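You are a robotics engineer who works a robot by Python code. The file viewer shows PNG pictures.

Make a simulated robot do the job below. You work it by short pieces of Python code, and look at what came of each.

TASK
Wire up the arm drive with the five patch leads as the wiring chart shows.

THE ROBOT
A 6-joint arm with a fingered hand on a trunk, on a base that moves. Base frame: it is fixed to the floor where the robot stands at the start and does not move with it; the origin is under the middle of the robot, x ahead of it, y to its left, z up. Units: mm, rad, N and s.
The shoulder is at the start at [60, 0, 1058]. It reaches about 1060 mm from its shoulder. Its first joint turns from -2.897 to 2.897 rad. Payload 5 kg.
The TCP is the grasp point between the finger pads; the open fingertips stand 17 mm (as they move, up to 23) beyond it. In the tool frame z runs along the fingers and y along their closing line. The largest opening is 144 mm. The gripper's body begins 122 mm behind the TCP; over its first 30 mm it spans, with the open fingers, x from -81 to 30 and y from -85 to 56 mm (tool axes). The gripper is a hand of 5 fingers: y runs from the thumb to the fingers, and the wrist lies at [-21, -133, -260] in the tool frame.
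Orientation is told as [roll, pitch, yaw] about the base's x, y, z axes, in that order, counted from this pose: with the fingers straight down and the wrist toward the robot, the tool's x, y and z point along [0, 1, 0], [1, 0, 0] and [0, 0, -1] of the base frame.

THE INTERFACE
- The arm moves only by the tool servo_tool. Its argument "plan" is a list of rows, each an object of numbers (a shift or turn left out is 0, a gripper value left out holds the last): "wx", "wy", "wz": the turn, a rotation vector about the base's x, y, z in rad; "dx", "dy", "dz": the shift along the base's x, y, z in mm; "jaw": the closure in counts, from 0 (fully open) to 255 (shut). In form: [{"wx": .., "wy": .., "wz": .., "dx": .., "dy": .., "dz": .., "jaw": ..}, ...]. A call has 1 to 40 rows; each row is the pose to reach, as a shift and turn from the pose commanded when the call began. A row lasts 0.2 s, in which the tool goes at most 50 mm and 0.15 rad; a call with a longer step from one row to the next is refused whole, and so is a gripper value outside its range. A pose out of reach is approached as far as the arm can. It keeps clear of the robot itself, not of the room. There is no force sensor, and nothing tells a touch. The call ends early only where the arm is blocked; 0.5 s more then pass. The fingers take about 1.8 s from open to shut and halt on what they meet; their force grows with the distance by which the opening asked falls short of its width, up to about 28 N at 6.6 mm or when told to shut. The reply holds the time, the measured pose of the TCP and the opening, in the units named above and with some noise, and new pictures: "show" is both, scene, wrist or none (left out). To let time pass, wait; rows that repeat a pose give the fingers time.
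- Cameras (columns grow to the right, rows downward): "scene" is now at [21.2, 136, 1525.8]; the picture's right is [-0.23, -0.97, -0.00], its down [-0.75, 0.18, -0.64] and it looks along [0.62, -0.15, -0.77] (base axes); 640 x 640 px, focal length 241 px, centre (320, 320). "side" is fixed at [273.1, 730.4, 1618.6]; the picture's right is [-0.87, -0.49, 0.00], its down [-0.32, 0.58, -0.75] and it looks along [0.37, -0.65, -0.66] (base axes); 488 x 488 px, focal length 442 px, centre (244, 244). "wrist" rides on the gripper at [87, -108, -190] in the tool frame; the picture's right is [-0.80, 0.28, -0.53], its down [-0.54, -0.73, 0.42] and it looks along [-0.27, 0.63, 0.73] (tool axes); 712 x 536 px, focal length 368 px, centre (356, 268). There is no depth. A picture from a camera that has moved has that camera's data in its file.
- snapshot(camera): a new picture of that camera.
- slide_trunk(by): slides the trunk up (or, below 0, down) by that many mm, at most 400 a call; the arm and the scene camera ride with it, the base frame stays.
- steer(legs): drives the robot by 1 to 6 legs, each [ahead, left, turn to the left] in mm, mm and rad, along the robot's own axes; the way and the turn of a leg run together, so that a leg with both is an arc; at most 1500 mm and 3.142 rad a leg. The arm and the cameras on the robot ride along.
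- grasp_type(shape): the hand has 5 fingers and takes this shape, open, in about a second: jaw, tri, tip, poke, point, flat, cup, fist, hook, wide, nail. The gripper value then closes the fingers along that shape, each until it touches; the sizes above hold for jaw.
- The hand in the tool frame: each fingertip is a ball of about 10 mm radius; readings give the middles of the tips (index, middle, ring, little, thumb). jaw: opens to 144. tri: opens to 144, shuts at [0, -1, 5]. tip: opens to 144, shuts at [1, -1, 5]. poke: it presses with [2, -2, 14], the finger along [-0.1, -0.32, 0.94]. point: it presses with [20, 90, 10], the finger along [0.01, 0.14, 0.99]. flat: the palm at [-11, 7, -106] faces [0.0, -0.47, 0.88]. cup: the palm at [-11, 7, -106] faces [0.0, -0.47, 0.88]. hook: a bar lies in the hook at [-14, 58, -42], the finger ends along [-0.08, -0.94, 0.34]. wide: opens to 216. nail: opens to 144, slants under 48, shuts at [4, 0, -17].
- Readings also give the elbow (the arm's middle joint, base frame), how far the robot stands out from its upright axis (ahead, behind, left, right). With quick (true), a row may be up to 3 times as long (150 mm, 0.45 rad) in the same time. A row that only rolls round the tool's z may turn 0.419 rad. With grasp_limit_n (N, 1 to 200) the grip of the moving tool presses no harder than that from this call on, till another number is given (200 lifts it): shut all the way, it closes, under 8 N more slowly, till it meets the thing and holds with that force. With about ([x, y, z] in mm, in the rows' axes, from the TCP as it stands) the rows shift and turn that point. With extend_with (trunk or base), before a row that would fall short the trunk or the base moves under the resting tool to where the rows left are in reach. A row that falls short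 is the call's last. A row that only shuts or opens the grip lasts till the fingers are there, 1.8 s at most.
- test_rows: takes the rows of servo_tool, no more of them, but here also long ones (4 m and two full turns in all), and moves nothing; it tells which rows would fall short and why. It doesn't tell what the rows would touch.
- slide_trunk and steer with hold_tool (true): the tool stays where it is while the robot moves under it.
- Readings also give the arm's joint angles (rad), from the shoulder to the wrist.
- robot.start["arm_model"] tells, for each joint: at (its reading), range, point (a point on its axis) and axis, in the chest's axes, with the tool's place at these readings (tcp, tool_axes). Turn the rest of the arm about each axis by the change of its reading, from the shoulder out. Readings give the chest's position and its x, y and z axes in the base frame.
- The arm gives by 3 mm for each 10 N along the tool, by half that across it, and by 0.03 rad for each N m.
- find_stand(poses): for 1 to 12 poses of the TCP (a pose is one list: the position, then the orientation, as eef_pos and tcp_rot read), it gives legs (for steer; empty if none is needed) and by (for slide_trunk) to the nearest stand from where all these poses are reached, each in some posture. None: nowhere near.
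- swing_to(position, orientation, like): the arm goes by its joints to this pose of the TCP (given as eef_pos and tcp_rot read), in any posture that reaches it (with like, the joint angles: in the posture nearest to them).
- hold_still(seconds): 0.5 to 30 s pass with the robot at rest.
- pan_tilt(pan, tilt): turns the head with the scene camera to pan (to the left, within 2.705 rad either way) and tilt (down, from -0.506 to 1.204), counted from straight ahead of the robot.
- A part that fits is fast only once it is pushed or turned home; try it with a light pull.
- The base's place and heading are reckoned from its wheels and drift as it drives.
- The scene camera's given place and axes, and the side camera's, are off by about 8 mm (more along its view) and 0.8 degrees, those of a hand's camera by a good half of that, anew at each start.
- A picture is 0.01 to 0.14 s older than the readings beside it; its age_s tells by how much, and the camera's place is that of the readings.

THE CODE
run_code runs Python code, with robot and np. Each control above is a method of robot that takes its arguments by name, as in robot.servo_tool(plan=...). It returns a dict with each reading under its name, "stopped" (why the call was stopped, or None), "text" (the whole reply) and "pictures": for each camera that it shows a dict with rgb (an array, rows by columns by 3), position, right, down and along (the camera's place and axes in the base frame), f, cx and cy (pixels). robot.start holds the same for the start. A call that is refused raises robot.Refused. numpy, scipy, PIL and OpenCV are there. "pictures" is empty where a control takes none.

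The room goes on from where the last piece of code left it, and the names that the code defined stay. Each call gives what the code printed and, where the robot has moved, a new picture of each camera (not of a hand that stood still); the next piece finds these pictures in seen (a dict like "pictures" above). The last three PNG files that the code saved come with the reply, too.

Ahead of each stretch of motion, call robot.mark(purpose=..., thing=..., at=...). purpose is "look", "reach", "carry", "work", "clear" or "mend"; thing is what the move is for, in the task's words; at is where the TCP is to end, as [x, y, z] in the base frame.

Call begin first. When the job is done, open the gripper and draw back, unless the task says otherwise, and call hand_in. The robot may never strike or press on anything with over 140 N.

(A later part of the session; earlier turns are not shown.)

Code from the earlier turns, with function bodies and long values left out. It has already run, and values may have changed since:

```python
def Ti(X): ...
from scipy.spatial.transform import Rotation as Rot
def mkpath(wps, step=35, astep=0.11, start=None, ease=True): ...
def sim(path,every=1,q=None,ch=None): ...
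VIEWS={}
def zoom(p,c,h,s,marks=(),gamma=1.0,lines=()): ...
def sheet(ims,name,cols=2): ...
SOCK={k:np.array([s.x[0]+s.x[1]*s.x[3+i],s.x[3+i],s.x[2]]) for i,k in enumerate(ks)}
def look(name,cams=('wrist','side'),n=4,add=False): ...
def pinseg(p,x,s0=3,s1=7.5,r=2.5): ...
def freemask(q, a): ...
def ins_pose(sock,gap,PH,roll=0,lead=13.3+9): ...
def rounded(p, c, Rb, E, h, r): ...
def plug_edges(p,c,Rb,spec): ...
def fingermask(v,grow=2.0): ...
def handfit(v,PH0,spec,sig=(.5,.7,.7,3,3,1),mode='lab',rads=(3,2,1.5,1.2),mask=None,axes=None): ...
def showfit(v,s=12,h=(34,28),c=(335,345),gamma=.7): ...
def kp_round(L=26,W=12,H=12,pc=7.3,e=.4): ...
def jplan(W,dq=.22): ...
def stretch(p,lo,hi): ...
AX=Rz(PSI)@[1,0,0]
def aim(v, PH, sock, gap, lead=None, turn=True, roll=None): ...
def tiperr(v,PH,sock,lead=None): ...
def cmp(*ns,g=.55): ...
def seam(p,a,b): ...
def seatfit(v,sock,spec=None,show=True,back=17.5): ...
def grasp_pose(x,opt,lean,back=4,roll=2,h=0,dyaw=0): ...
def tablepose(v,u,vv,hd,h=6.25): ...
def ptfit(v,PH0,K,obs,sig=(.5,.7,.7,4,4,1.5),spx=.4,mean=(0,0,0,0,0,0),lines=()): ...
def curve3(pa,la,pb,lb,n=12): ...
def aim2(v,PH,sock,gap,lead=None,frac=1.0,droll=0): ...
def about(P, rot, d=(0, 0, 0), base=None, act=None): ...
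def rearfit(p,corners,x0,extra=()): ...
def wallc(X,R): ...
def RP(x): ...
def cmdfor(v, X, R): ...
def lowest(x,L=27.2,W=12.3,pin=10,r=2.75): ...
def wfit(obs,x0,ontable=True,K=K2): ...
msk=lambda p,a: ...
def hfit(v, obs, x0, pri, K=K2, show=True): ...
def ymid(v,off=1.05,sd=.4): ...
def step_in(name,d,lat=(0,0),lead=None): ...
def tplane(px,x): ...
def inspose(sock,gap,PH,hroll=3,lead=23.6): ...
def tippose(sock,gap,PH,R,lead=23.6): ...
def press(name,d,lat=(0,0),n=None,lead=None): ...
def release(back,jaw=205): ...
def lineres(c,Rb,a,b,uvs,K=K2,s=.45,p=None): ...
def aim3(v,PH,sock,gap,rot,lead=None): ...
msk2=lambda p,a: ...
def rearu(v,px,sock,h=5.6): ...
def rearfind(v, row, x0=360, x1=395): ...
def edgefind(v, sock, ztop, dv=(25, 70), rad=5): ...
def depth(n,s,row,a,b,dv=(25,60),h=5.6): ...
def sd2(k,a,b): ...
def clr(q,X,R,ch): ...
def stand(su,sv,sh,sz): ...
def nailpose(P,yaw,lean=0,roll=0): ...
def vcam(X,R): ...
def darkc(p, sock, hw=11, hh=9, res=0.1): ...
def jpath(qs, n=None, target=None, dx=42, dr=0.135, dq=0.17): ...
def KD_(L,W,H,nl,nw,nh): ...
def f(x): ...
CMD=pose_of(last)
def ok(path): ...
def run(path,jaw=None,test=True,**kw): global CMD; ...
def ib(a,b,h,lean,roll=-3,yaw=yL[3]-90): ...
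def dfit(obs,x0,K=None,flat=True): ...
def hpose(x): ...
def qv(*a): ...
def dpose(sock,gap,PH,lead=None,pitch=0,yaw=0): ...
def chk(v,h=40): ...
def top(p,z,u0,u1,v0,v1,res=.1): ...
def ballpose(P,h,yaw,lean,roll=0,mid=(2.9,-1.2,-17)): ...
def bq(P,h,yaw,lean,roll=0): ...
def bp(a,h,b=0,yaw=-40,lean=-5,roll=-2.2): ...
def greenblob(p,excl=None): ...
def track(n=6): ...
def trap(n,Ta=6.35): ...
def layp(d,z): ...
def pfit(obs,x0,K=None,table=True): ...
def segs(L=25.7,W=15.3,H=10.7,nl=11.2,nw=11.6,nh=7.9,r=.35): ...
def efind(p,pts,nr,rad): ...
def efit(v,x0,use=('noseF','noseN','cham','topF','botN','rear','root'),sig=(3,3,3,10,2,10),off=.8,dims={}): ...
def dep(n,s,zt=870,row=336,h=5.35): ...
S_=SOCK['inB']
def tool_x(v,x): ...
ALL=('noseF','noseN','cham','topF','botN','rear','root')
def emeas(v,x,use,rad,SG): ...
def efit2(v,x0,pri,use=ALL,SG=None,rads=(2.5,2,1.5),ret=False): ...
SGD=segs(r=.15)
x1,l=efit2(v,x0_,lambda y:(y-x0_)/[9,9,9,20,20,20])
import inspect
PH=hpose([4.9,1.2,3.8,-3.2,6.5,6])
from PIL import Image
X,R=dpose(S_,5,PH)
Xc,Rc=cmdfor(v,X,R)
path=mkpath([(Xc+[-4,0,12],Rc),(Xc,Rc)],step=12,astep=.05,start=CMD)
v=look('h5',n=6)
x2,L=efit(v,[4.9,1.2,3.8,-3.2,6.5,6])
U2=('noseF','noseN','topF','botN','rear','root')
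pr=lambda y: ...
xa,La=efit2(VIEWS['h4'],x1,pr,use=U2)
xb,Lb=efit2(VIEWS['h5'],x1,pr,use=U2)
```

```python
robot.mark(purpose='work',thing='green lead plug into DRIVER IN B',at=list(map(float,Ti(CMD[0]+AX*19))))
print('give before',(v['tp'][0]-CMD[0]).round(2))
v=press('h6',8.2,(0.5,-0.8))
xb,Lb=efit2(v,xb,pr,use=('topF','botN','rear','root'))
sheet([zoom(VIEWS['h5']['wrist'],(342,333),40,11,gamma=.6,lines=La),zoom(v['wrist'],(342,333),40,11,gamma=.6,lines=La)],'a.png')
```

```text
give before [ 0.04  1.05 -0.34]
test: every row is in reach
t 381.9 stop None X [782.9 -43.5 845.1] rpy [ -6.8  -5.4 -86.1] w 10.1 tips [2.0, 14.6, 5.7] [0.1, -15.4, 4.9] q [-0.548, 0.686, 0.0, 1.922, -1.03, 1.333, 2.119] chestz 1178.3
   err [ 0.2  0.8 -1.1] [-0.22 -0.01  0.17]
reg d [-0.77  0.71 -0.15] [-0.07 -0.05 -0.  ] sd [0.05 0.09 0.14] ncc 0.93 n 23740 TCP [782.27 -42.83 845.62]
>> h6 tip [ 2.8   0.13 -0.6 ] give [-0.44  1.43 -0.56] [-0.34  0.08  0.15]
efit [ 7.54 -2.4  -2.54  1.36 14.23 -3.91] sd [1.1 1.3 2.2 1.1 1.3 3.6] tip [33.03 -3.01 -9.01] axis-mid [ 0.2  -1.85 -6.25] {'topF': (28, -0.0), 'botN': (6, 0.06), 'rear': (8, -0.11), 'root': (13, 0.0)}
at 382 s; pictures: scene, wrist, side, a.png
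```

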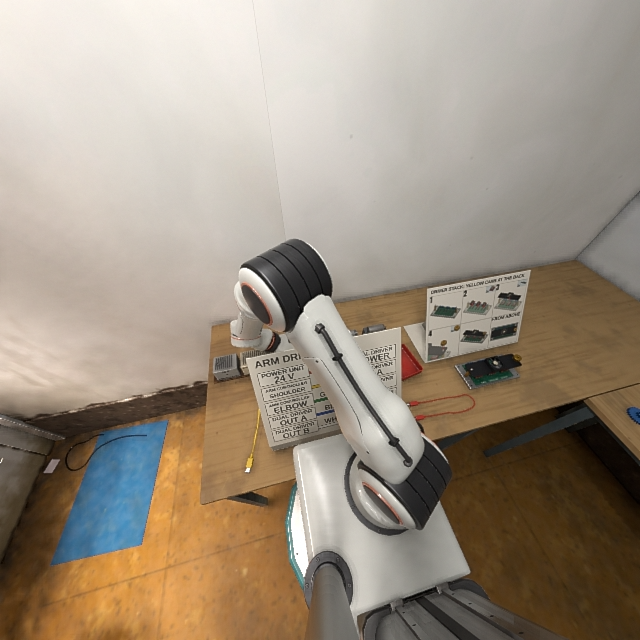

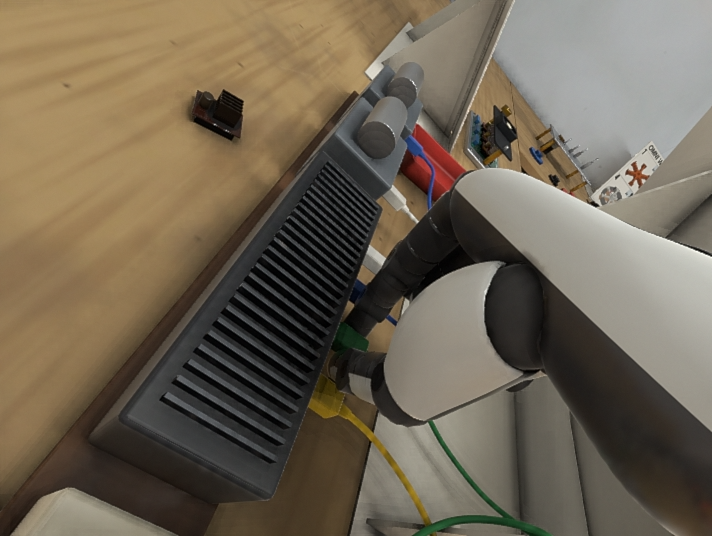

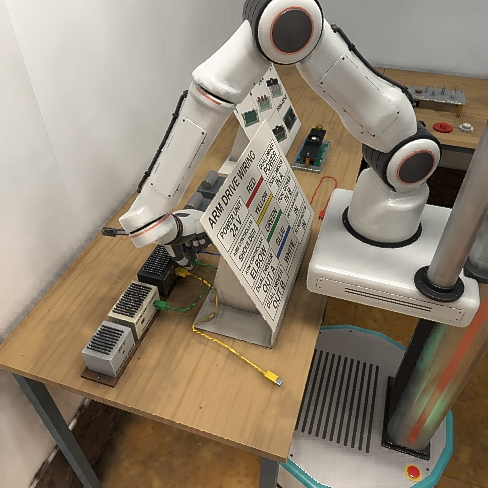

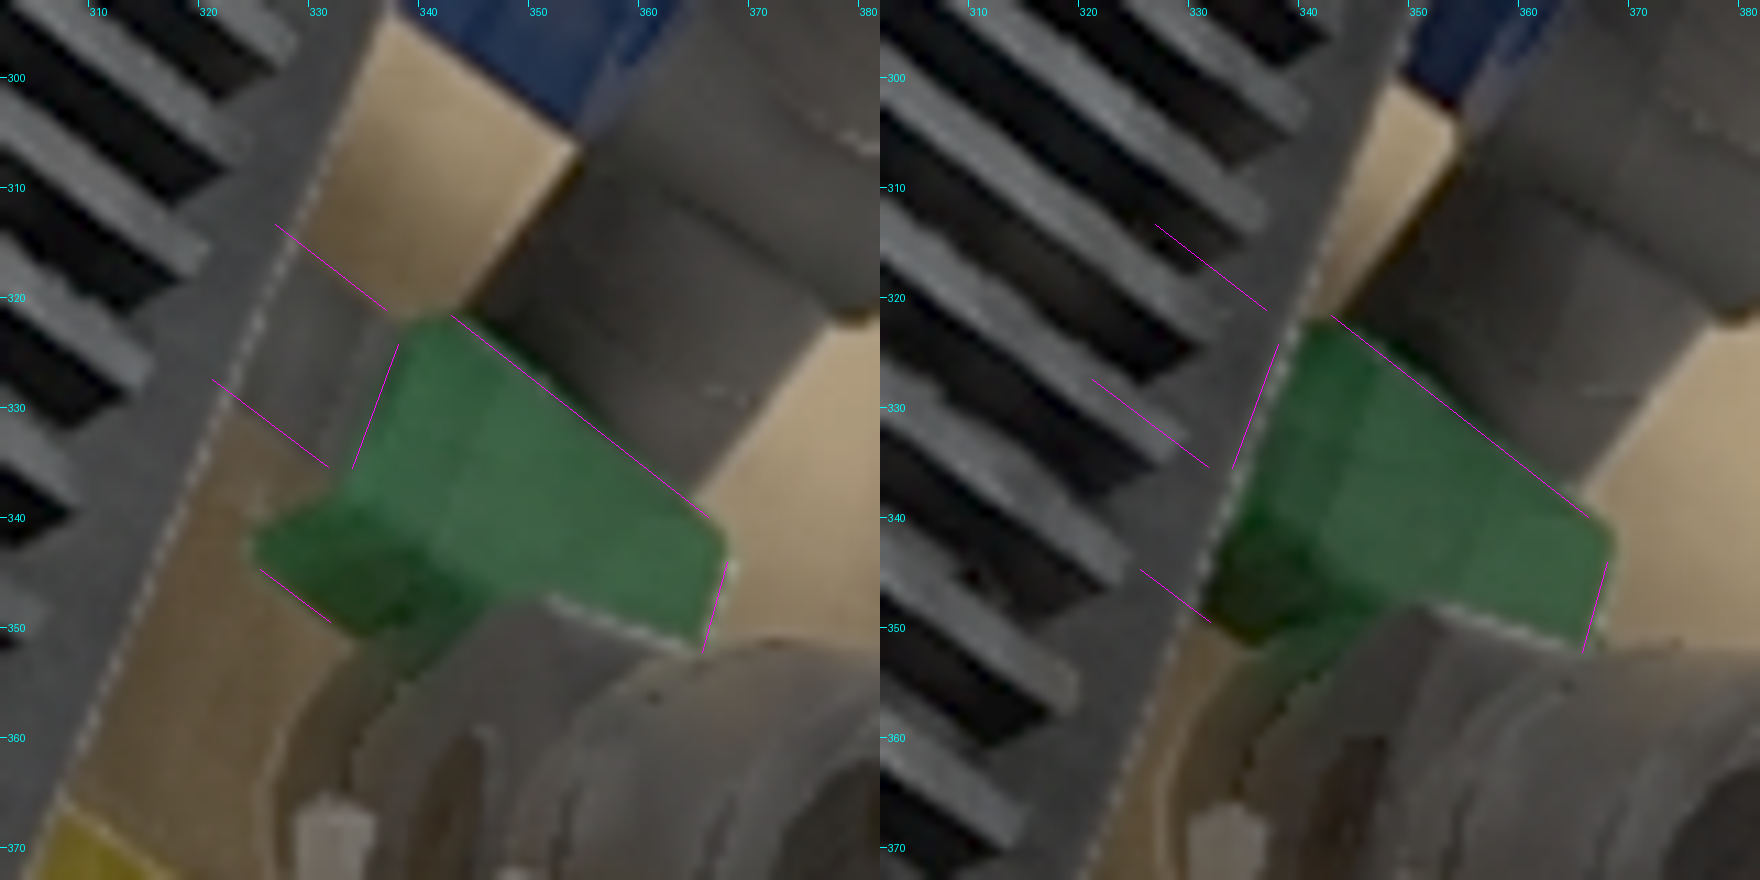

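```python
v=press('h7',7,(-0.1,0.2))
for n in ('h5','h6','h7'):
    try: dep(n,'inB',row=345)
    except Exception as e: print(n,e)
sheet([zoom(VIEWS['h6']['wrist'],(352,333),40,11,gamma=.6,lines=La),zoom(v['wrist'],(352,333),40,11,gamma=.6,lines=La)],'a.png')
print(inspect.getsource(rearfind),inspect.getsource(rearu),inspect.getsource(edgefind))
```

```text
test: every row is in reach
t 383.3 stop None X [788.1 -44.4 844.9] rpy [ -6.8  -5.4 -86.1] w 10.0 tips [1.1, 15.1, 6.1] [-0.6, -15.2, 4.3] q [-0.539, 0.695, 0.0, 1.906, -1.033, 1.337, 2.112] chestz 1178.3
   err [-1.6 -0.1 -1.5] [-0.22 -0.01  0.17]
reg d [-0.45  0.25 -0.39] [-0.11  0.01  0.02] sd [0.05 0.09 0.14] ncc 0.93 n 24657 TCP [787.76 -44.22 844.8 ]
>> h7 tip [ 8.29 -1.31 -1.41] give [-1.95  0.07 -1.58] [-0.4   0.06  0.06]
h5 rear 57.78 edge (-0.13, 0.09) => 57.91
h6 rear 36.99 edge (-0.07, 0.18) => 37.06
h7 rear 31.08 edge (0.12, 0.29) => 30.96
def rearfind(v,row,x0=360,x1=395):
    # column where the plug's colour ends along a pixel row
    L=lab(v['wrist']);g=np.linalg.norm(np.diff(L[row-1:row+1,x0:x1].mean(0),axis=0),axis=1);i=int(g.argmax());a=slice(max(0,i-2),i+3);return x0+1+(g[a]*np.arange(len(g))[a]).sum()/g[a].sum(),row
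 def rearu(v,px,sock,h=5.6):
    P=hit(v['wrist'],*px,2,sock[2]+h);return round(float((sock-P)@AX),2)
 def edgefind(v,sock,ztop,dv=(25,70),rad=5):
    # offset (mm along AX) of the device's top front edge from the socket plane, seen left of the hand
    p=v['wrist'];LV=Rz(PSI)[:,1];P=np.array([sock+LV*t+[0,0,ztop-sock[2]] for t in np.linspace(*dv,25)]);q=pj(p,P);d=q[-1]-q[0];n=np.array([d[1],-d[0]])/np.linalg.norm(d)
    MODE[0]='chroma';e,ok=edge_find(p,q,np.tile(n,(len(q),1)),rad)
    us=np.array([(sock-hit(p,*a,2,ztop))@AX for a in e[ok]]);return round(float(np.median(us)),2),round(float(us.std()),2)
at 383 s; pictures: scene, wrist, side, a.png
```

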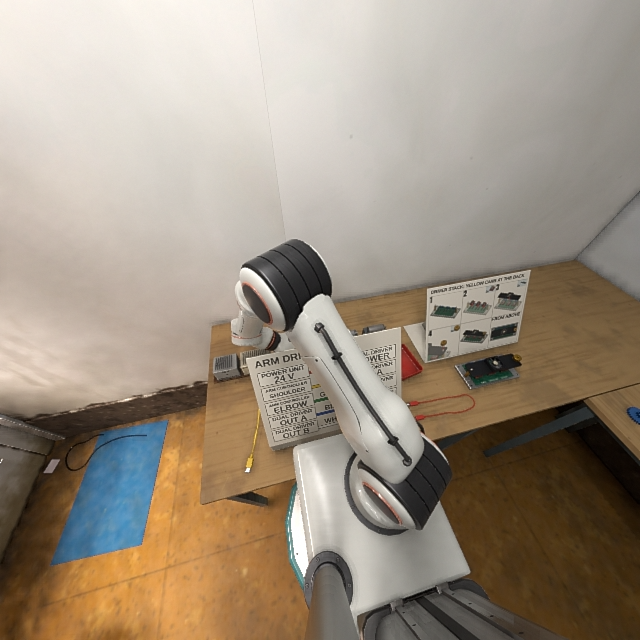

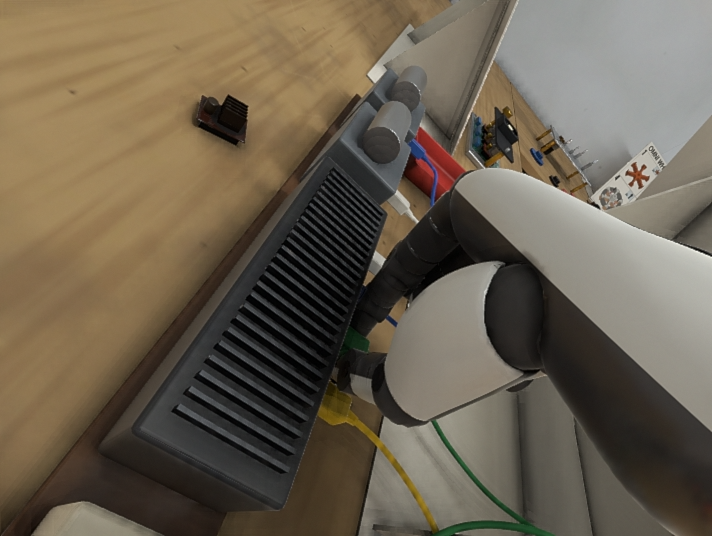

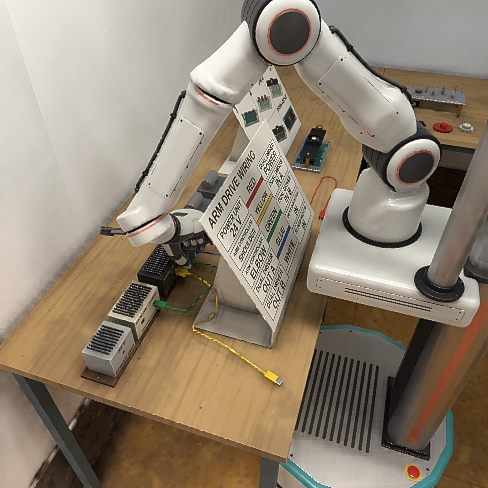

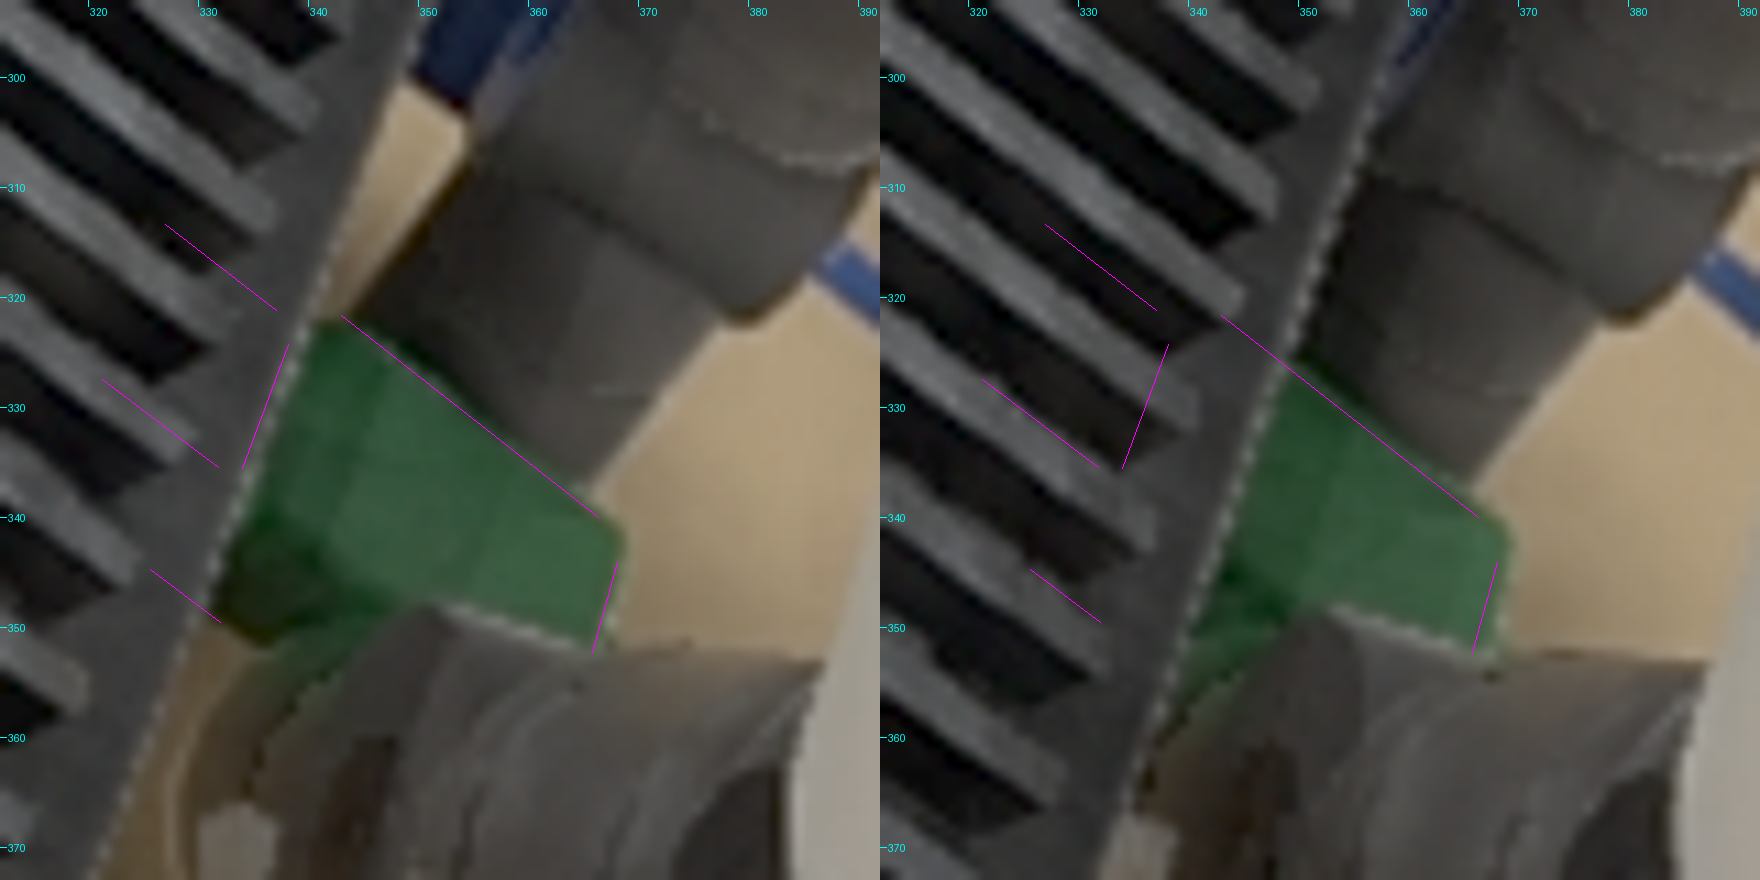

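```python
v=press('h8',4.2,(0.5,0.7))
dep('h8','inB',row=347)
sheet([zoom(VIEWS['h7']['wrist'],(352,333),40,11,gamma=.6,lines=La),zoom(v['wrist'],(352,333),40,11,gamma=.6,lines=La)],'a.png')
```

```text
test: every row is in reach
t 384.4 stop None X [790.5 -44.1 845.1] rpy [ -7.1  -5.7 -86.4] w 10.1 tips [1.1, 15.1, 6.1] [-0.6, -15.5, 2.1] q [-0.538, 0.7, 0.0, 1.894, -1.033, 1.347, 2.098] chestz 1177.5
   err [-3.4 -0.4 -2. ] [-0.47  0.32 -0.15]
reg d [-0.55  0.32 -0.22] [-0.08 -0.1   0.01] sd [0.05 0.09 0.14] ncc 0.93 n 24944 TCP [790.01 -43.48 845.68]
>> h8 tip [10.52 -0.66 -0.64] give [-3.9   0.27 -1.4 ] [-0.48  0.27 -0.09]
h8 rear 29.87 edge (0.03, 0.69) => 29.84
at 384 s; pictures: scene, wrist, side, a.png
```

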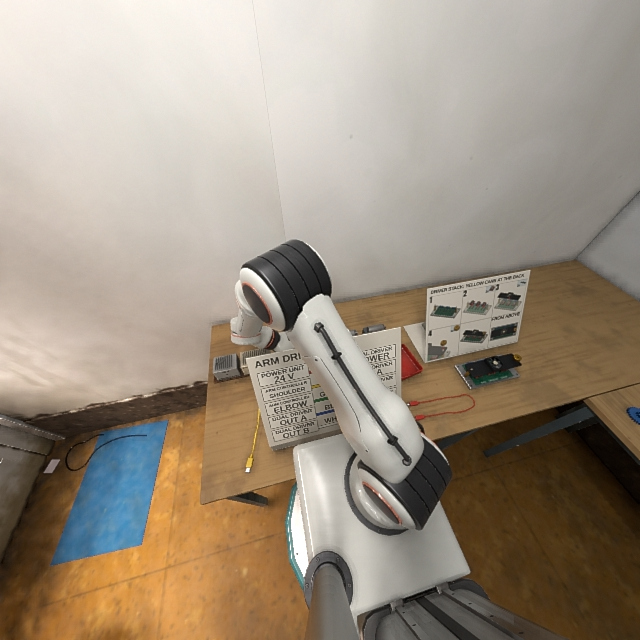

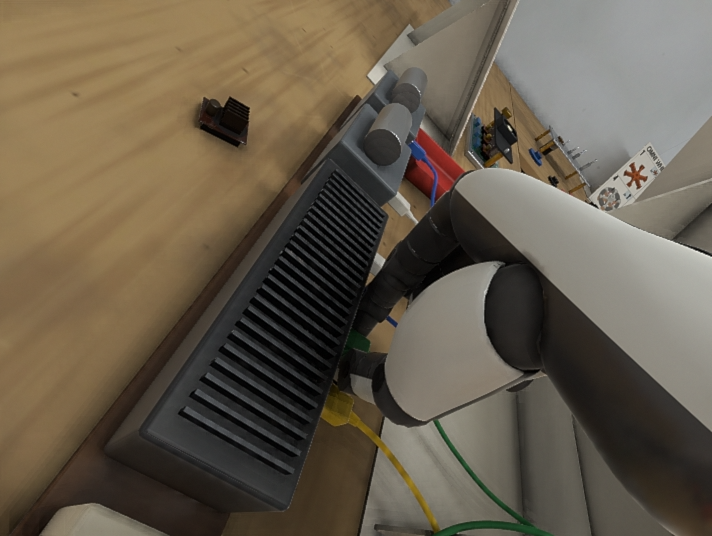

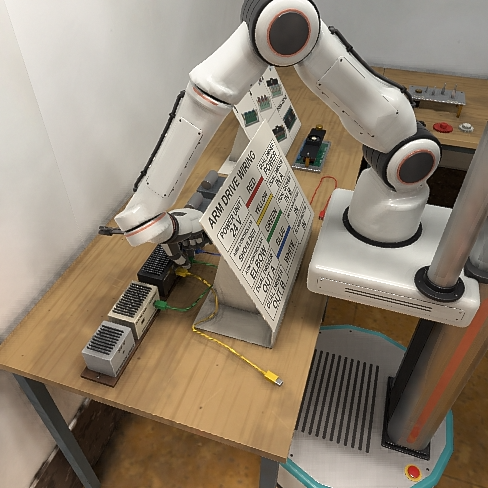

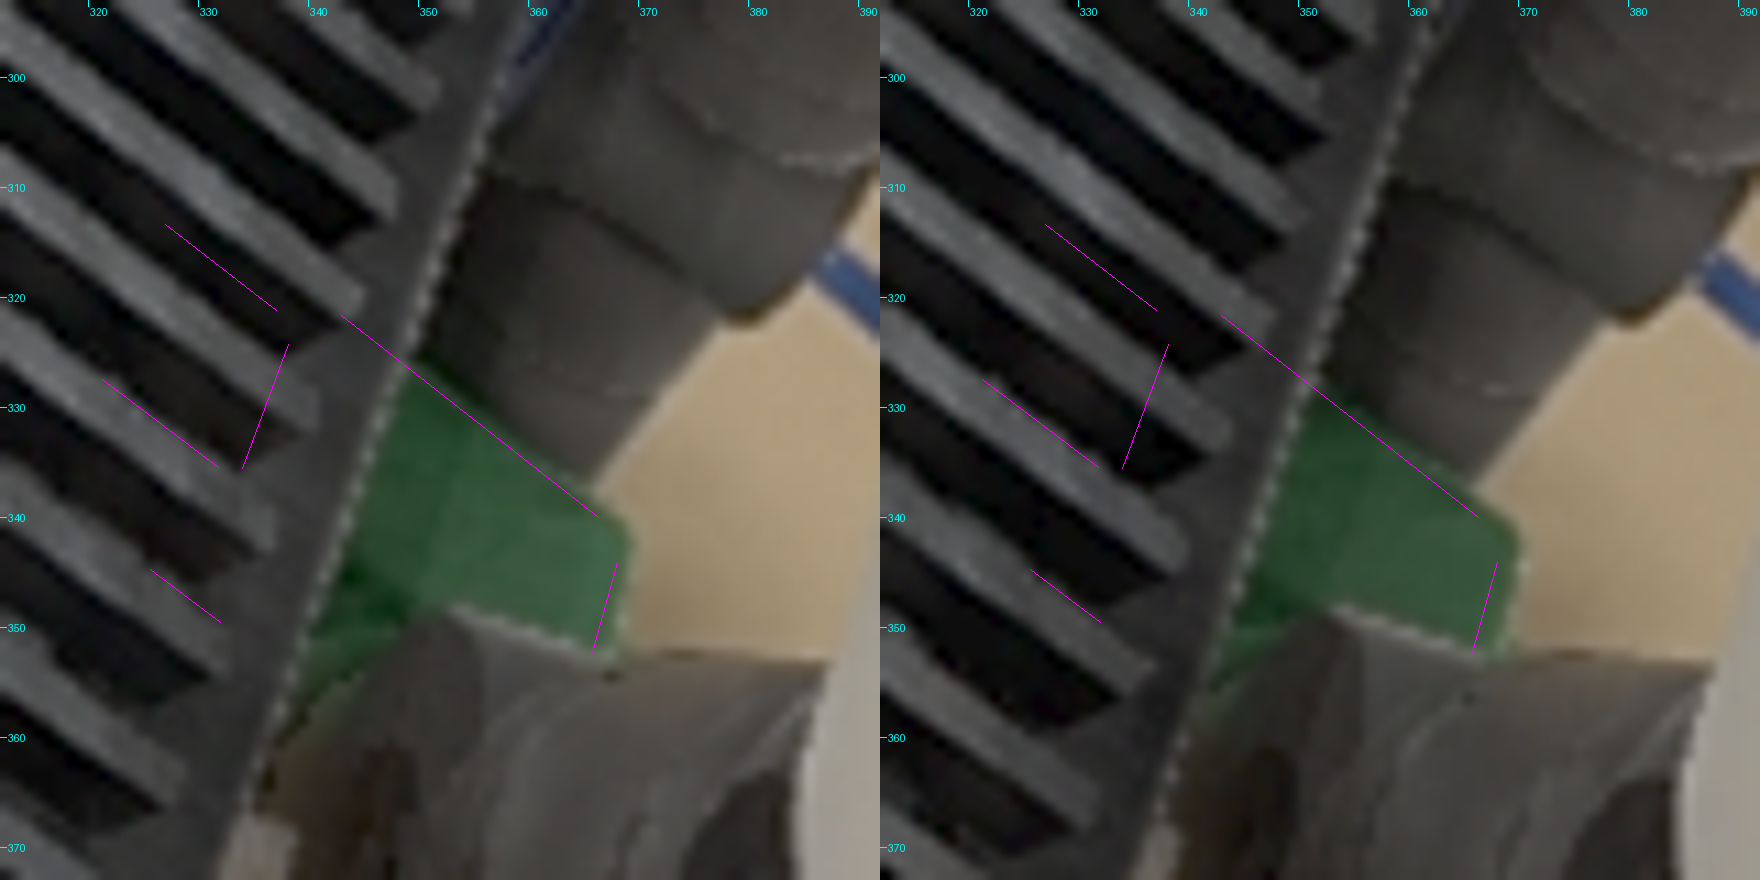

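```python
v=press('h9',1.6,(0.1,0.4))
dep('h9','inB',row=347)
sheet([zoom(VIEWS['h8']['wrist'],(352,333),40,11,gamma=.6,lines=La),zoom(v['wrist'],(352,333),40,11,gamma=.6,lines=La)],'a.png')
```

```text
t 385.0 stop None X [792.1 -45.3 847. ] rpy [ -7.1  -5.7 -86.4] w 10.1 tips [1.1, 15.1, 6.1] [-0.6, -15.5, 2.1] q [-0.536, 0.702, 0.0, 1.888, -1.035, 1.351, 2.094] chestz 1177.5
   err [-3.4 -1.6 -0.5] [-0.47  0.32 -0.15]
reg d [-0.49  0.69 -0.88] [-0.08 -0.07 -0.  ] sd [0.05 0.09 0.14] ncc 0.93 n 25075 TCP [791.17 -44.03 845.72]
>> h9 tip [11.68 -1.22 -0.62] give [-4.34 -0.39 -1.76] [-0.47  0.3  -0.11]
h9 rear 28.74 edge (0.07, 0.35) => 28.67
at 385 s; pictures: scene, wrist, side, a.png
```

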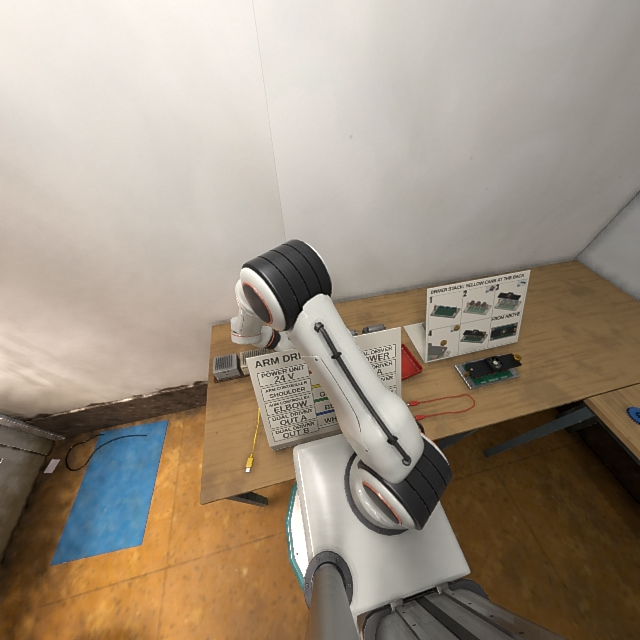

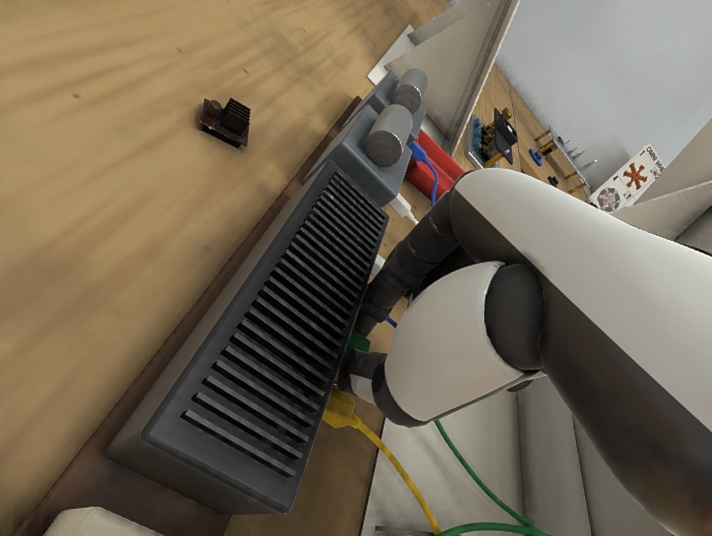

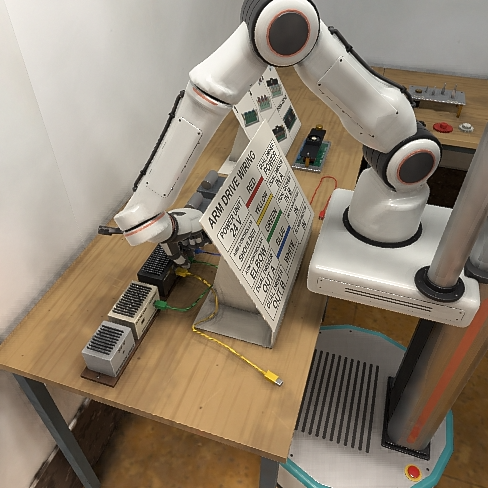

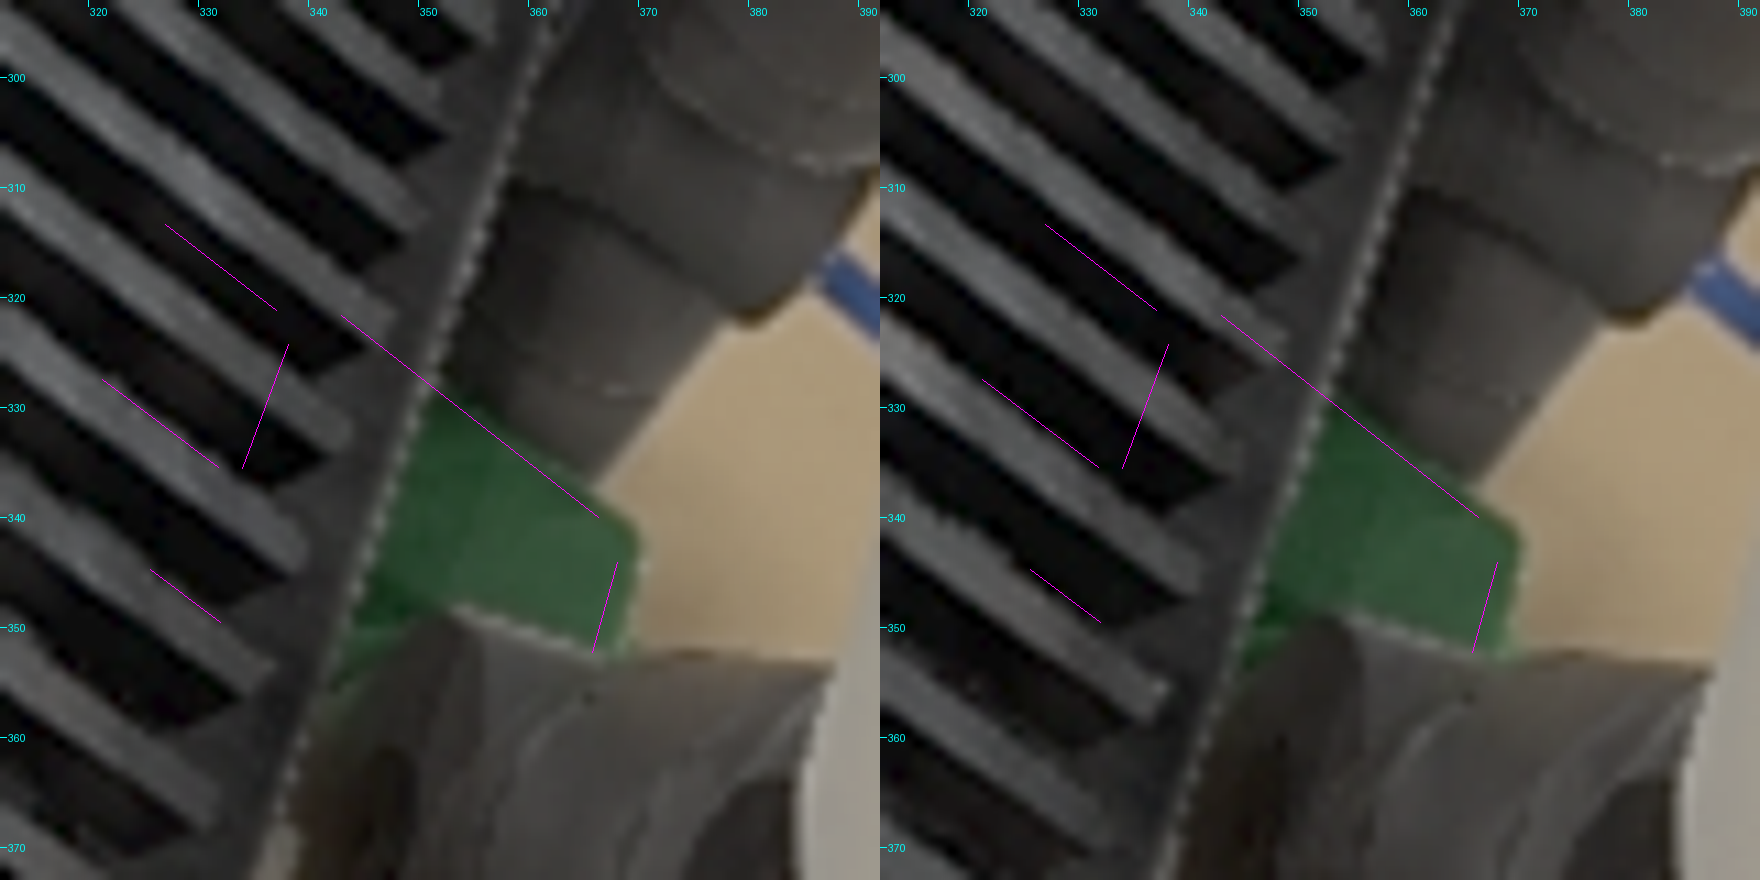

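```python
v=press('h10',1.2,(0,0.2))
dep('h10','inB',row=347)
t10=tiperr(v,PH,S_)
g=(v['tp'][0]-CMD[0])[0]
if g<-4.9:
    v=press('h11',g-2.0,(0,-0.6),n=4)
    dep('h11','inB',row=347)
sheet([zoom(VIEWS['h10']['wrist'],(352,333),40,11,gamma=.6,lines=La),zoom(v['wrist'],(352,333),40,11,gamma=.6,lines=La)],'a.png')
```

```text
t 385.6 stop None X [792.3 -45.1 847.4] rpy [ -7.2  -5.6 -86.5] w 10.1 tips [1.1, 15.1, 6.1] [-0.6, -15.5, 2.1] q [-0.536, 0.702, 0.0, 1.888, -1.033, 1.353, 2.093] chestz 1177.5
   err [-4.5 -1.5 -0.3] [-0.42  0.44 -0.22]
reg d [-0.2   0.68 -1.  ] [-0.1  -0.1   0.09] sd [0.05 0.09 0.15] ncc 0.92 n 25176 TCP [791.32 -43.89 845.89]
>> h10 tip [11.83 -1.07 -0.48] give [-5.39 -0.27 -1.79] [-0.48  0.35 -0.09]
h10 rear 28.76 edge (0.0, 0.48) => 28.76
test: every row is in reach
t 386.7 stop None X [790.2 -42.  846.6] rpy [ -6.9  -5.6 -86.2] w 10.4 tips [1.1, 15.1, 6.1] [1.1, -14.9, 4.3] q [-0.541, 0.695, 0.0, 1.901, -1.033, 1.342, 2.107] chestz 1177.2
   err [ 0.9  1.7 -0.5] [-0.34  0.1   0.1 ]
reg d [-0.23  0.32 -0.07] [-0.07 -0.07  0.05] sd [0.05 0.09 0.14] ncc 0.93 n 25229 TCP [789.75 -42.69 845.94]
>> h11 tip [10.29  0.25 -0.26] give [ 0.43  1.01 -1.14] [-0.36  0.03  0.11]
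h11 rear 30.03 edge (0.05, 0.49) => 29.98
at 387 s; pictures: scene, wrist, side, a.png
```

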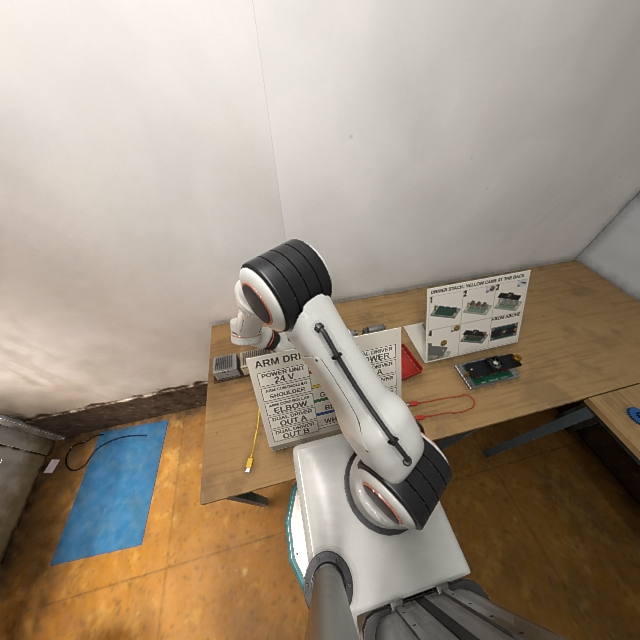

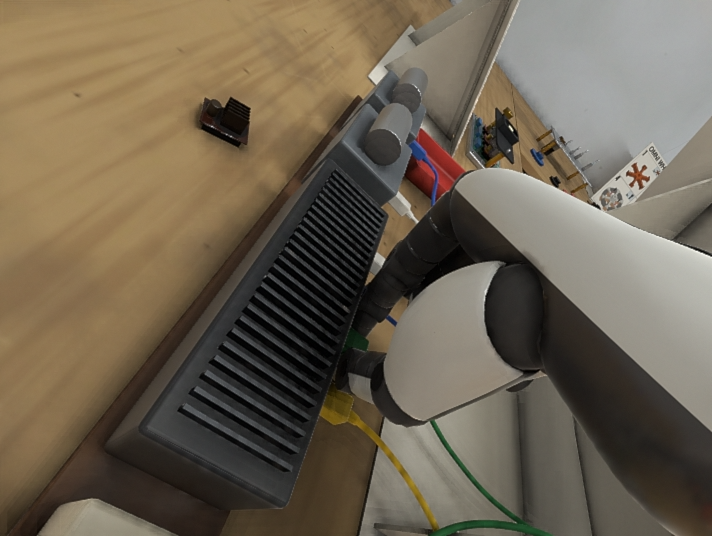

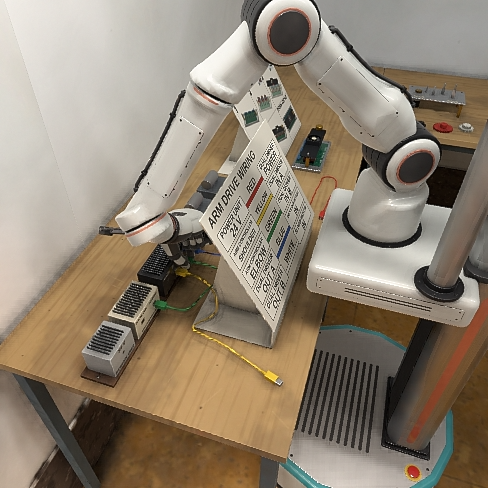

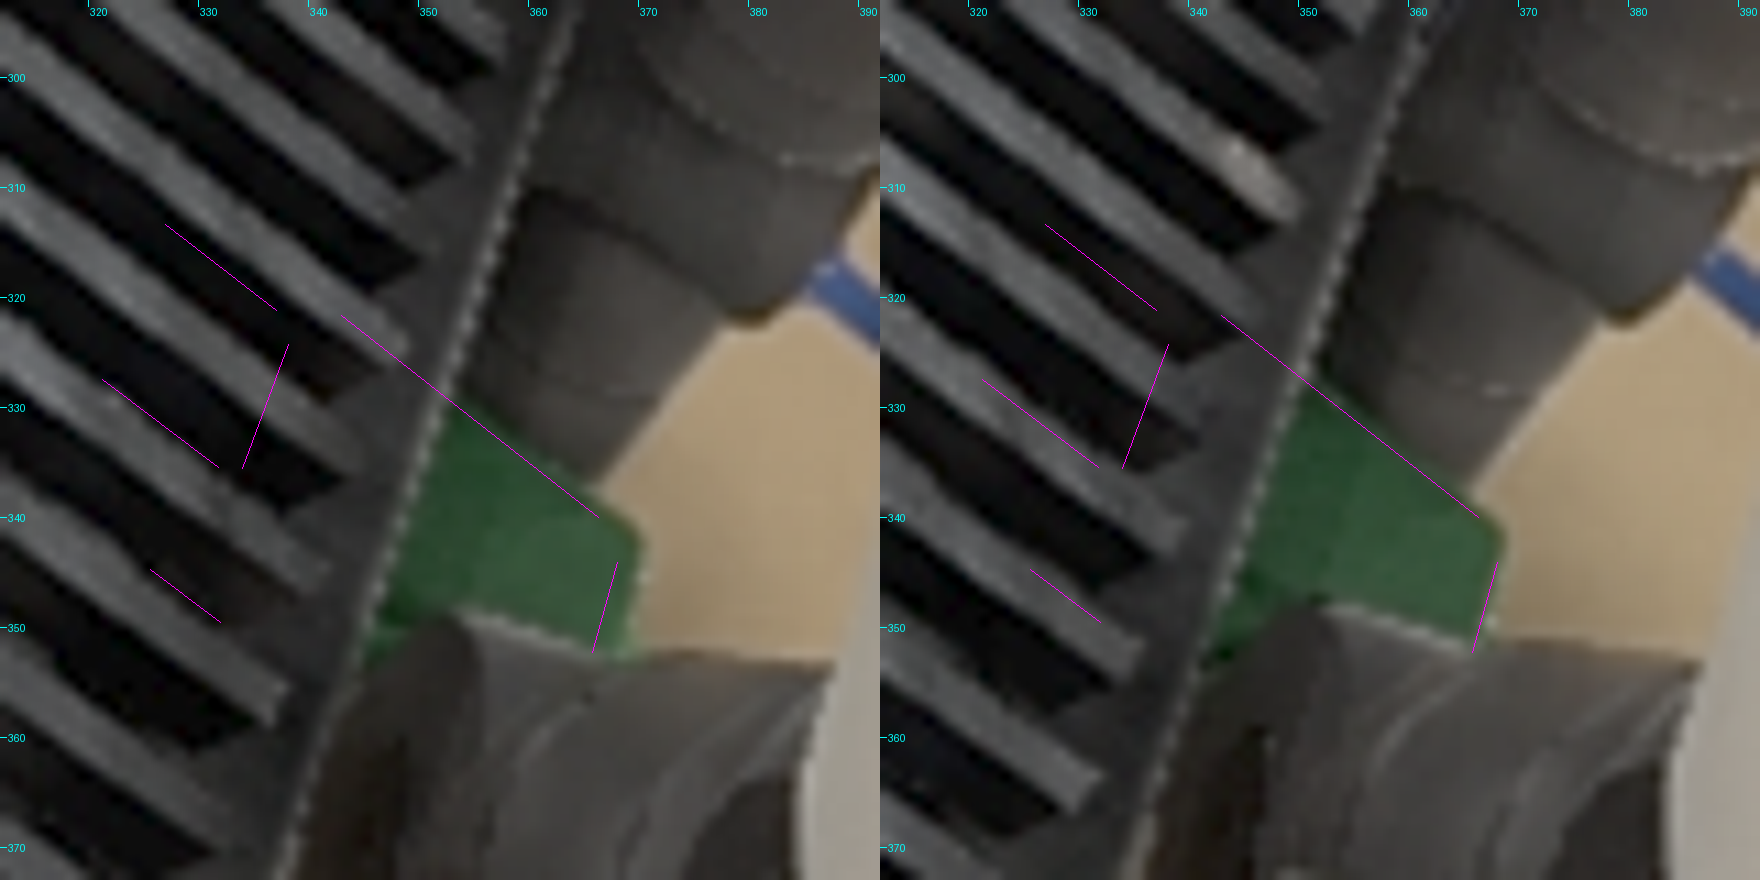

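```python
ks=list(VIEWS.keys());print(ks)
for k in ks[-60:]:
    w=VIEWS[k]
    if 'cmd' in w and 'tp' in w:
        X=w['tp'][0];s=min(SOCK,key=lambda s:np.linalg.norm(SOCK[s]-X))
        if np.linalg.norm(SOCK[s]-X)<45:
            print(k,s,'TCP-sock',(X-SOCK[s]).round(2),'give',(X-w['cmd'][0]).round(2),end=' ')
            try: dep(k,s,row=347 if k[0]=='h' else 336)
            except Exception as e: print(e)
```

```text
['P0', 'P1', 'P2', 'P3', 'b1', 'b1t', 'b2', 'b3', 'b4', 'b5', 'b6', 'b7', 'b8', 'b9', 'L1', 'L2', 'D1', 'w1', 'w2', 'w3', 'w4', 'w5', 'w6', 'w7', 'w8', 'w9', 'w10', 'w11', 'w12', 'w13', 'w14', 'w15', 'w16', 'w17', 'w18', 'x1', 'x2', 'x3', 'x4', 'x5', 'y1', 'z0', 'z1', 'z2', 'z3', 'z4', 'z5', 'z5b', 'z6', 'z7', 'z8', 'z9', 'z10', 'z11', 'a1', 'a2', 'a3', 'a4', 'a5', 'a6', 'a7', 'a8', 'a9', 'a10', 'a11', 'a12', 'a13', 'a14', 'a15', 'a16', 'c1', 'c2', 'c3', 'c4', 'c5', 'c6', 'c7', 'c8', 'c9', 'c10', 'c11', 'c12', 'c13', 'c14', 'd1', 'd2', 'd3', 'd4', 'd5', 'd6', 'd7', 'd8', 'd9', 'd10', 'd11', 'd12', 'd13', 'd14', 'd15', 'd16', 'd17', 'e0', 'f1', 'f2', 'f3', 'f4', 'f5', 'f6', 'f7', 'f8', 'f9', 'f10', 'f11', 'f12', 'f13', 'f14', 'f15', 'f16', 'f17', 'f18', 'f19', 'f20', 'f21', 'f22', 'g1', 'g2', 'g3', 'g4', 'g5', 'g6', 'g7', 'g8', 'g9', 'g10', 'g11', 'g12', 'g13', 'g14', 'g15', 'g16', 'g17', 'g18', 'g19', 'g20', 'h1', 'h2', 'h3', 'h4', 'h5', 'h6', 'h7', 'h8', 'h9', 'h10', 'h11']
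d12 outA TCP-sock [-24.74  -0.59   5.92] give [1.35 2.12 0.67] d12 rear 45.3 edge (-0.1, 0.24) => 45.4
d13 outA TCP-sock [-23.86  -1.39   3.84] give [ 2.24  0.82 -0.31] d13 rear 31.02 edge (-0.08, 0.57) => 31.1
d14 outA TCP-sock [-21.88  -1.75   3.62] give [-3.29  0.8  -0.54] d14 rear 28.53 edge (0.03, 0.34) => 28.5
d15 outA TCP-sock [-20.73  -1.65   2.98] give [-4.33  0.88 -1.17] d15 rear 27.08 edge (-0.02, 0.37) => 27.1
d16 outA TCP-sock [-20.44  -2.04   3.48] give [-5.65  0.46 -1.47] d16 rear 27.2 edge (0.03, 0.47) => 27.17
d17 outA TCP-sock [-22.13  -1.64   3.8 ] give [ 1.46  0.95 -0.86] d17 rear 28.89 edge (0.0, 0.41) => 28.89
e0 outA TCP-sock [-21.43  -0.85   4.74] give [1.37 1.73 0.09] e0 rear 37.03 edge (0.03, 0.68) => 37.0
f14 inA TCP-sock [-43.64  -0.24  -9.12] give [-0.32  1.37  0.13] f14 rear 44.98 edge (-0.34, 0.05) => 45.32
f15 inA TCP-sock [-40.95  -1.55 -13.46] give [-1.19  1.28 -0.66] f15 rear 39.95 edge (-0.45, 0.12) => 40.4
f16 inA TCP-sock [-34.92  -1.69 -13.25] give [-0.62  1.09 -0.67] f16 rear 34.94 edge (-0.48, 0.12) => 35.42
f17 inA TCP-sock [-32.27  -2.24 -13.16] give [-1.96  0.5  -0.58] f17 rear 32.45 edge (-0.44, 0.1) => 32.89
f18 inA TCP-sock [-29.73  -1.89 -12.98] give [-2.42  0.52 -0.4 ] f18 rear 30.24 edge (-0.4, 0.09) => 30.64
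f19 inA TCP-sock [-28.56  -2.18 -12.99] give [-4.25  0.01 -0.41] f19 rear 29.47 edge (-0.25, 0.14) => 29.72
f20 inA TCP-sock [-28.13  -2.18 -13.02] give [-5.82 -0.22 -0.44] f20 rear 29.32 edge (-0.23, 0.13) => 29.55
f21 inA TCP-sock [-28.95  -1.68 -13.4 ] give [ 0.85  0.86 -0.82] f21 rear 28.98 edge (-0.39, 0.12) => 29.37
f22 inA TCP-sock [-28.96  -0.76 -13.74] give [-0.36  1.77 -1.16] f22 rear 29.49 edge (-0.24, 0.14) => 29.73
g15 elbow TCP-sock [-38.91  -2.97 -13.41] give [ 0.67  1.28 -0.93] g15 rear 40.21 edge (0.22, 0.14) => 39.99
g16 elbow TCP-sock [-32.68  -2.03 -13.1 ] give [ 0.22  0.9  -0.79] g16 rear 34.54 edge (0.47, 0.51) => 34.07
g17 elbow TCP-sock [-27.11  -1.39 -13.3 ] give [-2.21  0.67 -0.99] g17 rear 29.79 edge (0.39, 0.1) => 29.4
g18 elbow TCP-sock [-26.2   -1.97 -13.39] give [-4.3  -0.25 -1.08] g18 rear 29.11 edge (0.41, 0.12) => 28.7
g19 elbow TCP-sock [-26.61  -1.37 -12.61] give [ 1.59  1.52 -0.3 ] g19 rear 29.39 edge (0.46, 0.11) => 28.93
g20 elbow TCP-sock [-27.5   -1.05 -12.49] give [-0.1   1.83 -0.18] g20 rear 29.43 edge (0.45, 0.16) => 28.98
h5 inB TCP-sock [-35.73   0.18   4.65] give [ 0.04  1.05 -0.34] h5 rear 58.04 edge (-0.13, 0.09) => 58.17
h6 inB TCP-sock [-28.01   1.14   3.63] give [-0.44  1.43 -0.56] h6 rear 37.33 edge (-0.07, 0.18) => 37.4
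h7 inB TCP-sock [-22.52  -0.25   2.81] give [-1.95  0.07 -1.58] h7 rear 31.44 edge (0.12, 0.29) => 31.32
h8 inB TCP-sock [-20.27   0.49   3.69] give [-3.9   0.27 -1.4 ] h8 rear 29.87 edge (0.03, 0.69) => 29.84
h9 inB TCP-sock [-19.11  -0.07   3.73] give [-4.34 -0.39 -1.76] h9 rear 28.74 edge (0.07, 0.35) => 28.67
h10 inB TCP-sock [-18.96   0.07   3.9 ] give [-5.39 -0.27 -1.79] h10 rear 28.76 edge (0.0, 0.48) => 28.76
h11 inB TCP-sock [-20.52   1.28   3.95] give [ 0.43  1.01 -1.14] h11 rear 30.03 edge (0.05, 0.49) => 29.98
at 387 s; pictures: none, as the robot has not moved
```

```python
v=press('h12',-1.1,(0,0))
dep('h12','inB',row=347)
sheet([zoom(VIEWS['h11']['wrist'],(352,333),40,11,gamma=.6,lines=La),zoom(v['wrist'],(352,333),40,11,gamma=.6,lines=La)],'a.png')
```

```text
t 387.1 stop None X [789.4 -41.8 846.9] rpy [ -6.8  -5.3 -86.1] w 10.4 tips [1.7, 15.6, 6.5] [1.9, -15.0, 3.8] q [-0.543, 0.691, 0.0, 1.904, -1.033, 1.34, 2.108] chestz 1177.2
   err [ 1.2  1.9 -0.2] [-0.11  0.    0.23]
reg d [-0.02  0.33 -0.77] [-0.16 -0.05 -0.07] sd [0.05 0.09 0.14] ncc 0.93 n 25189 TCP [789.23 -42.26 846.11]
>> h12 tip [ 9.77  0.7  -0.06] give [ 1.01  1.45 -0.97] [-0.32 -0.02  0.15]
h12 rear 30.54 edge (0.16, 0.36) => 30.38
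at 387 s; pictures: scene, wrist, side, a.png
```

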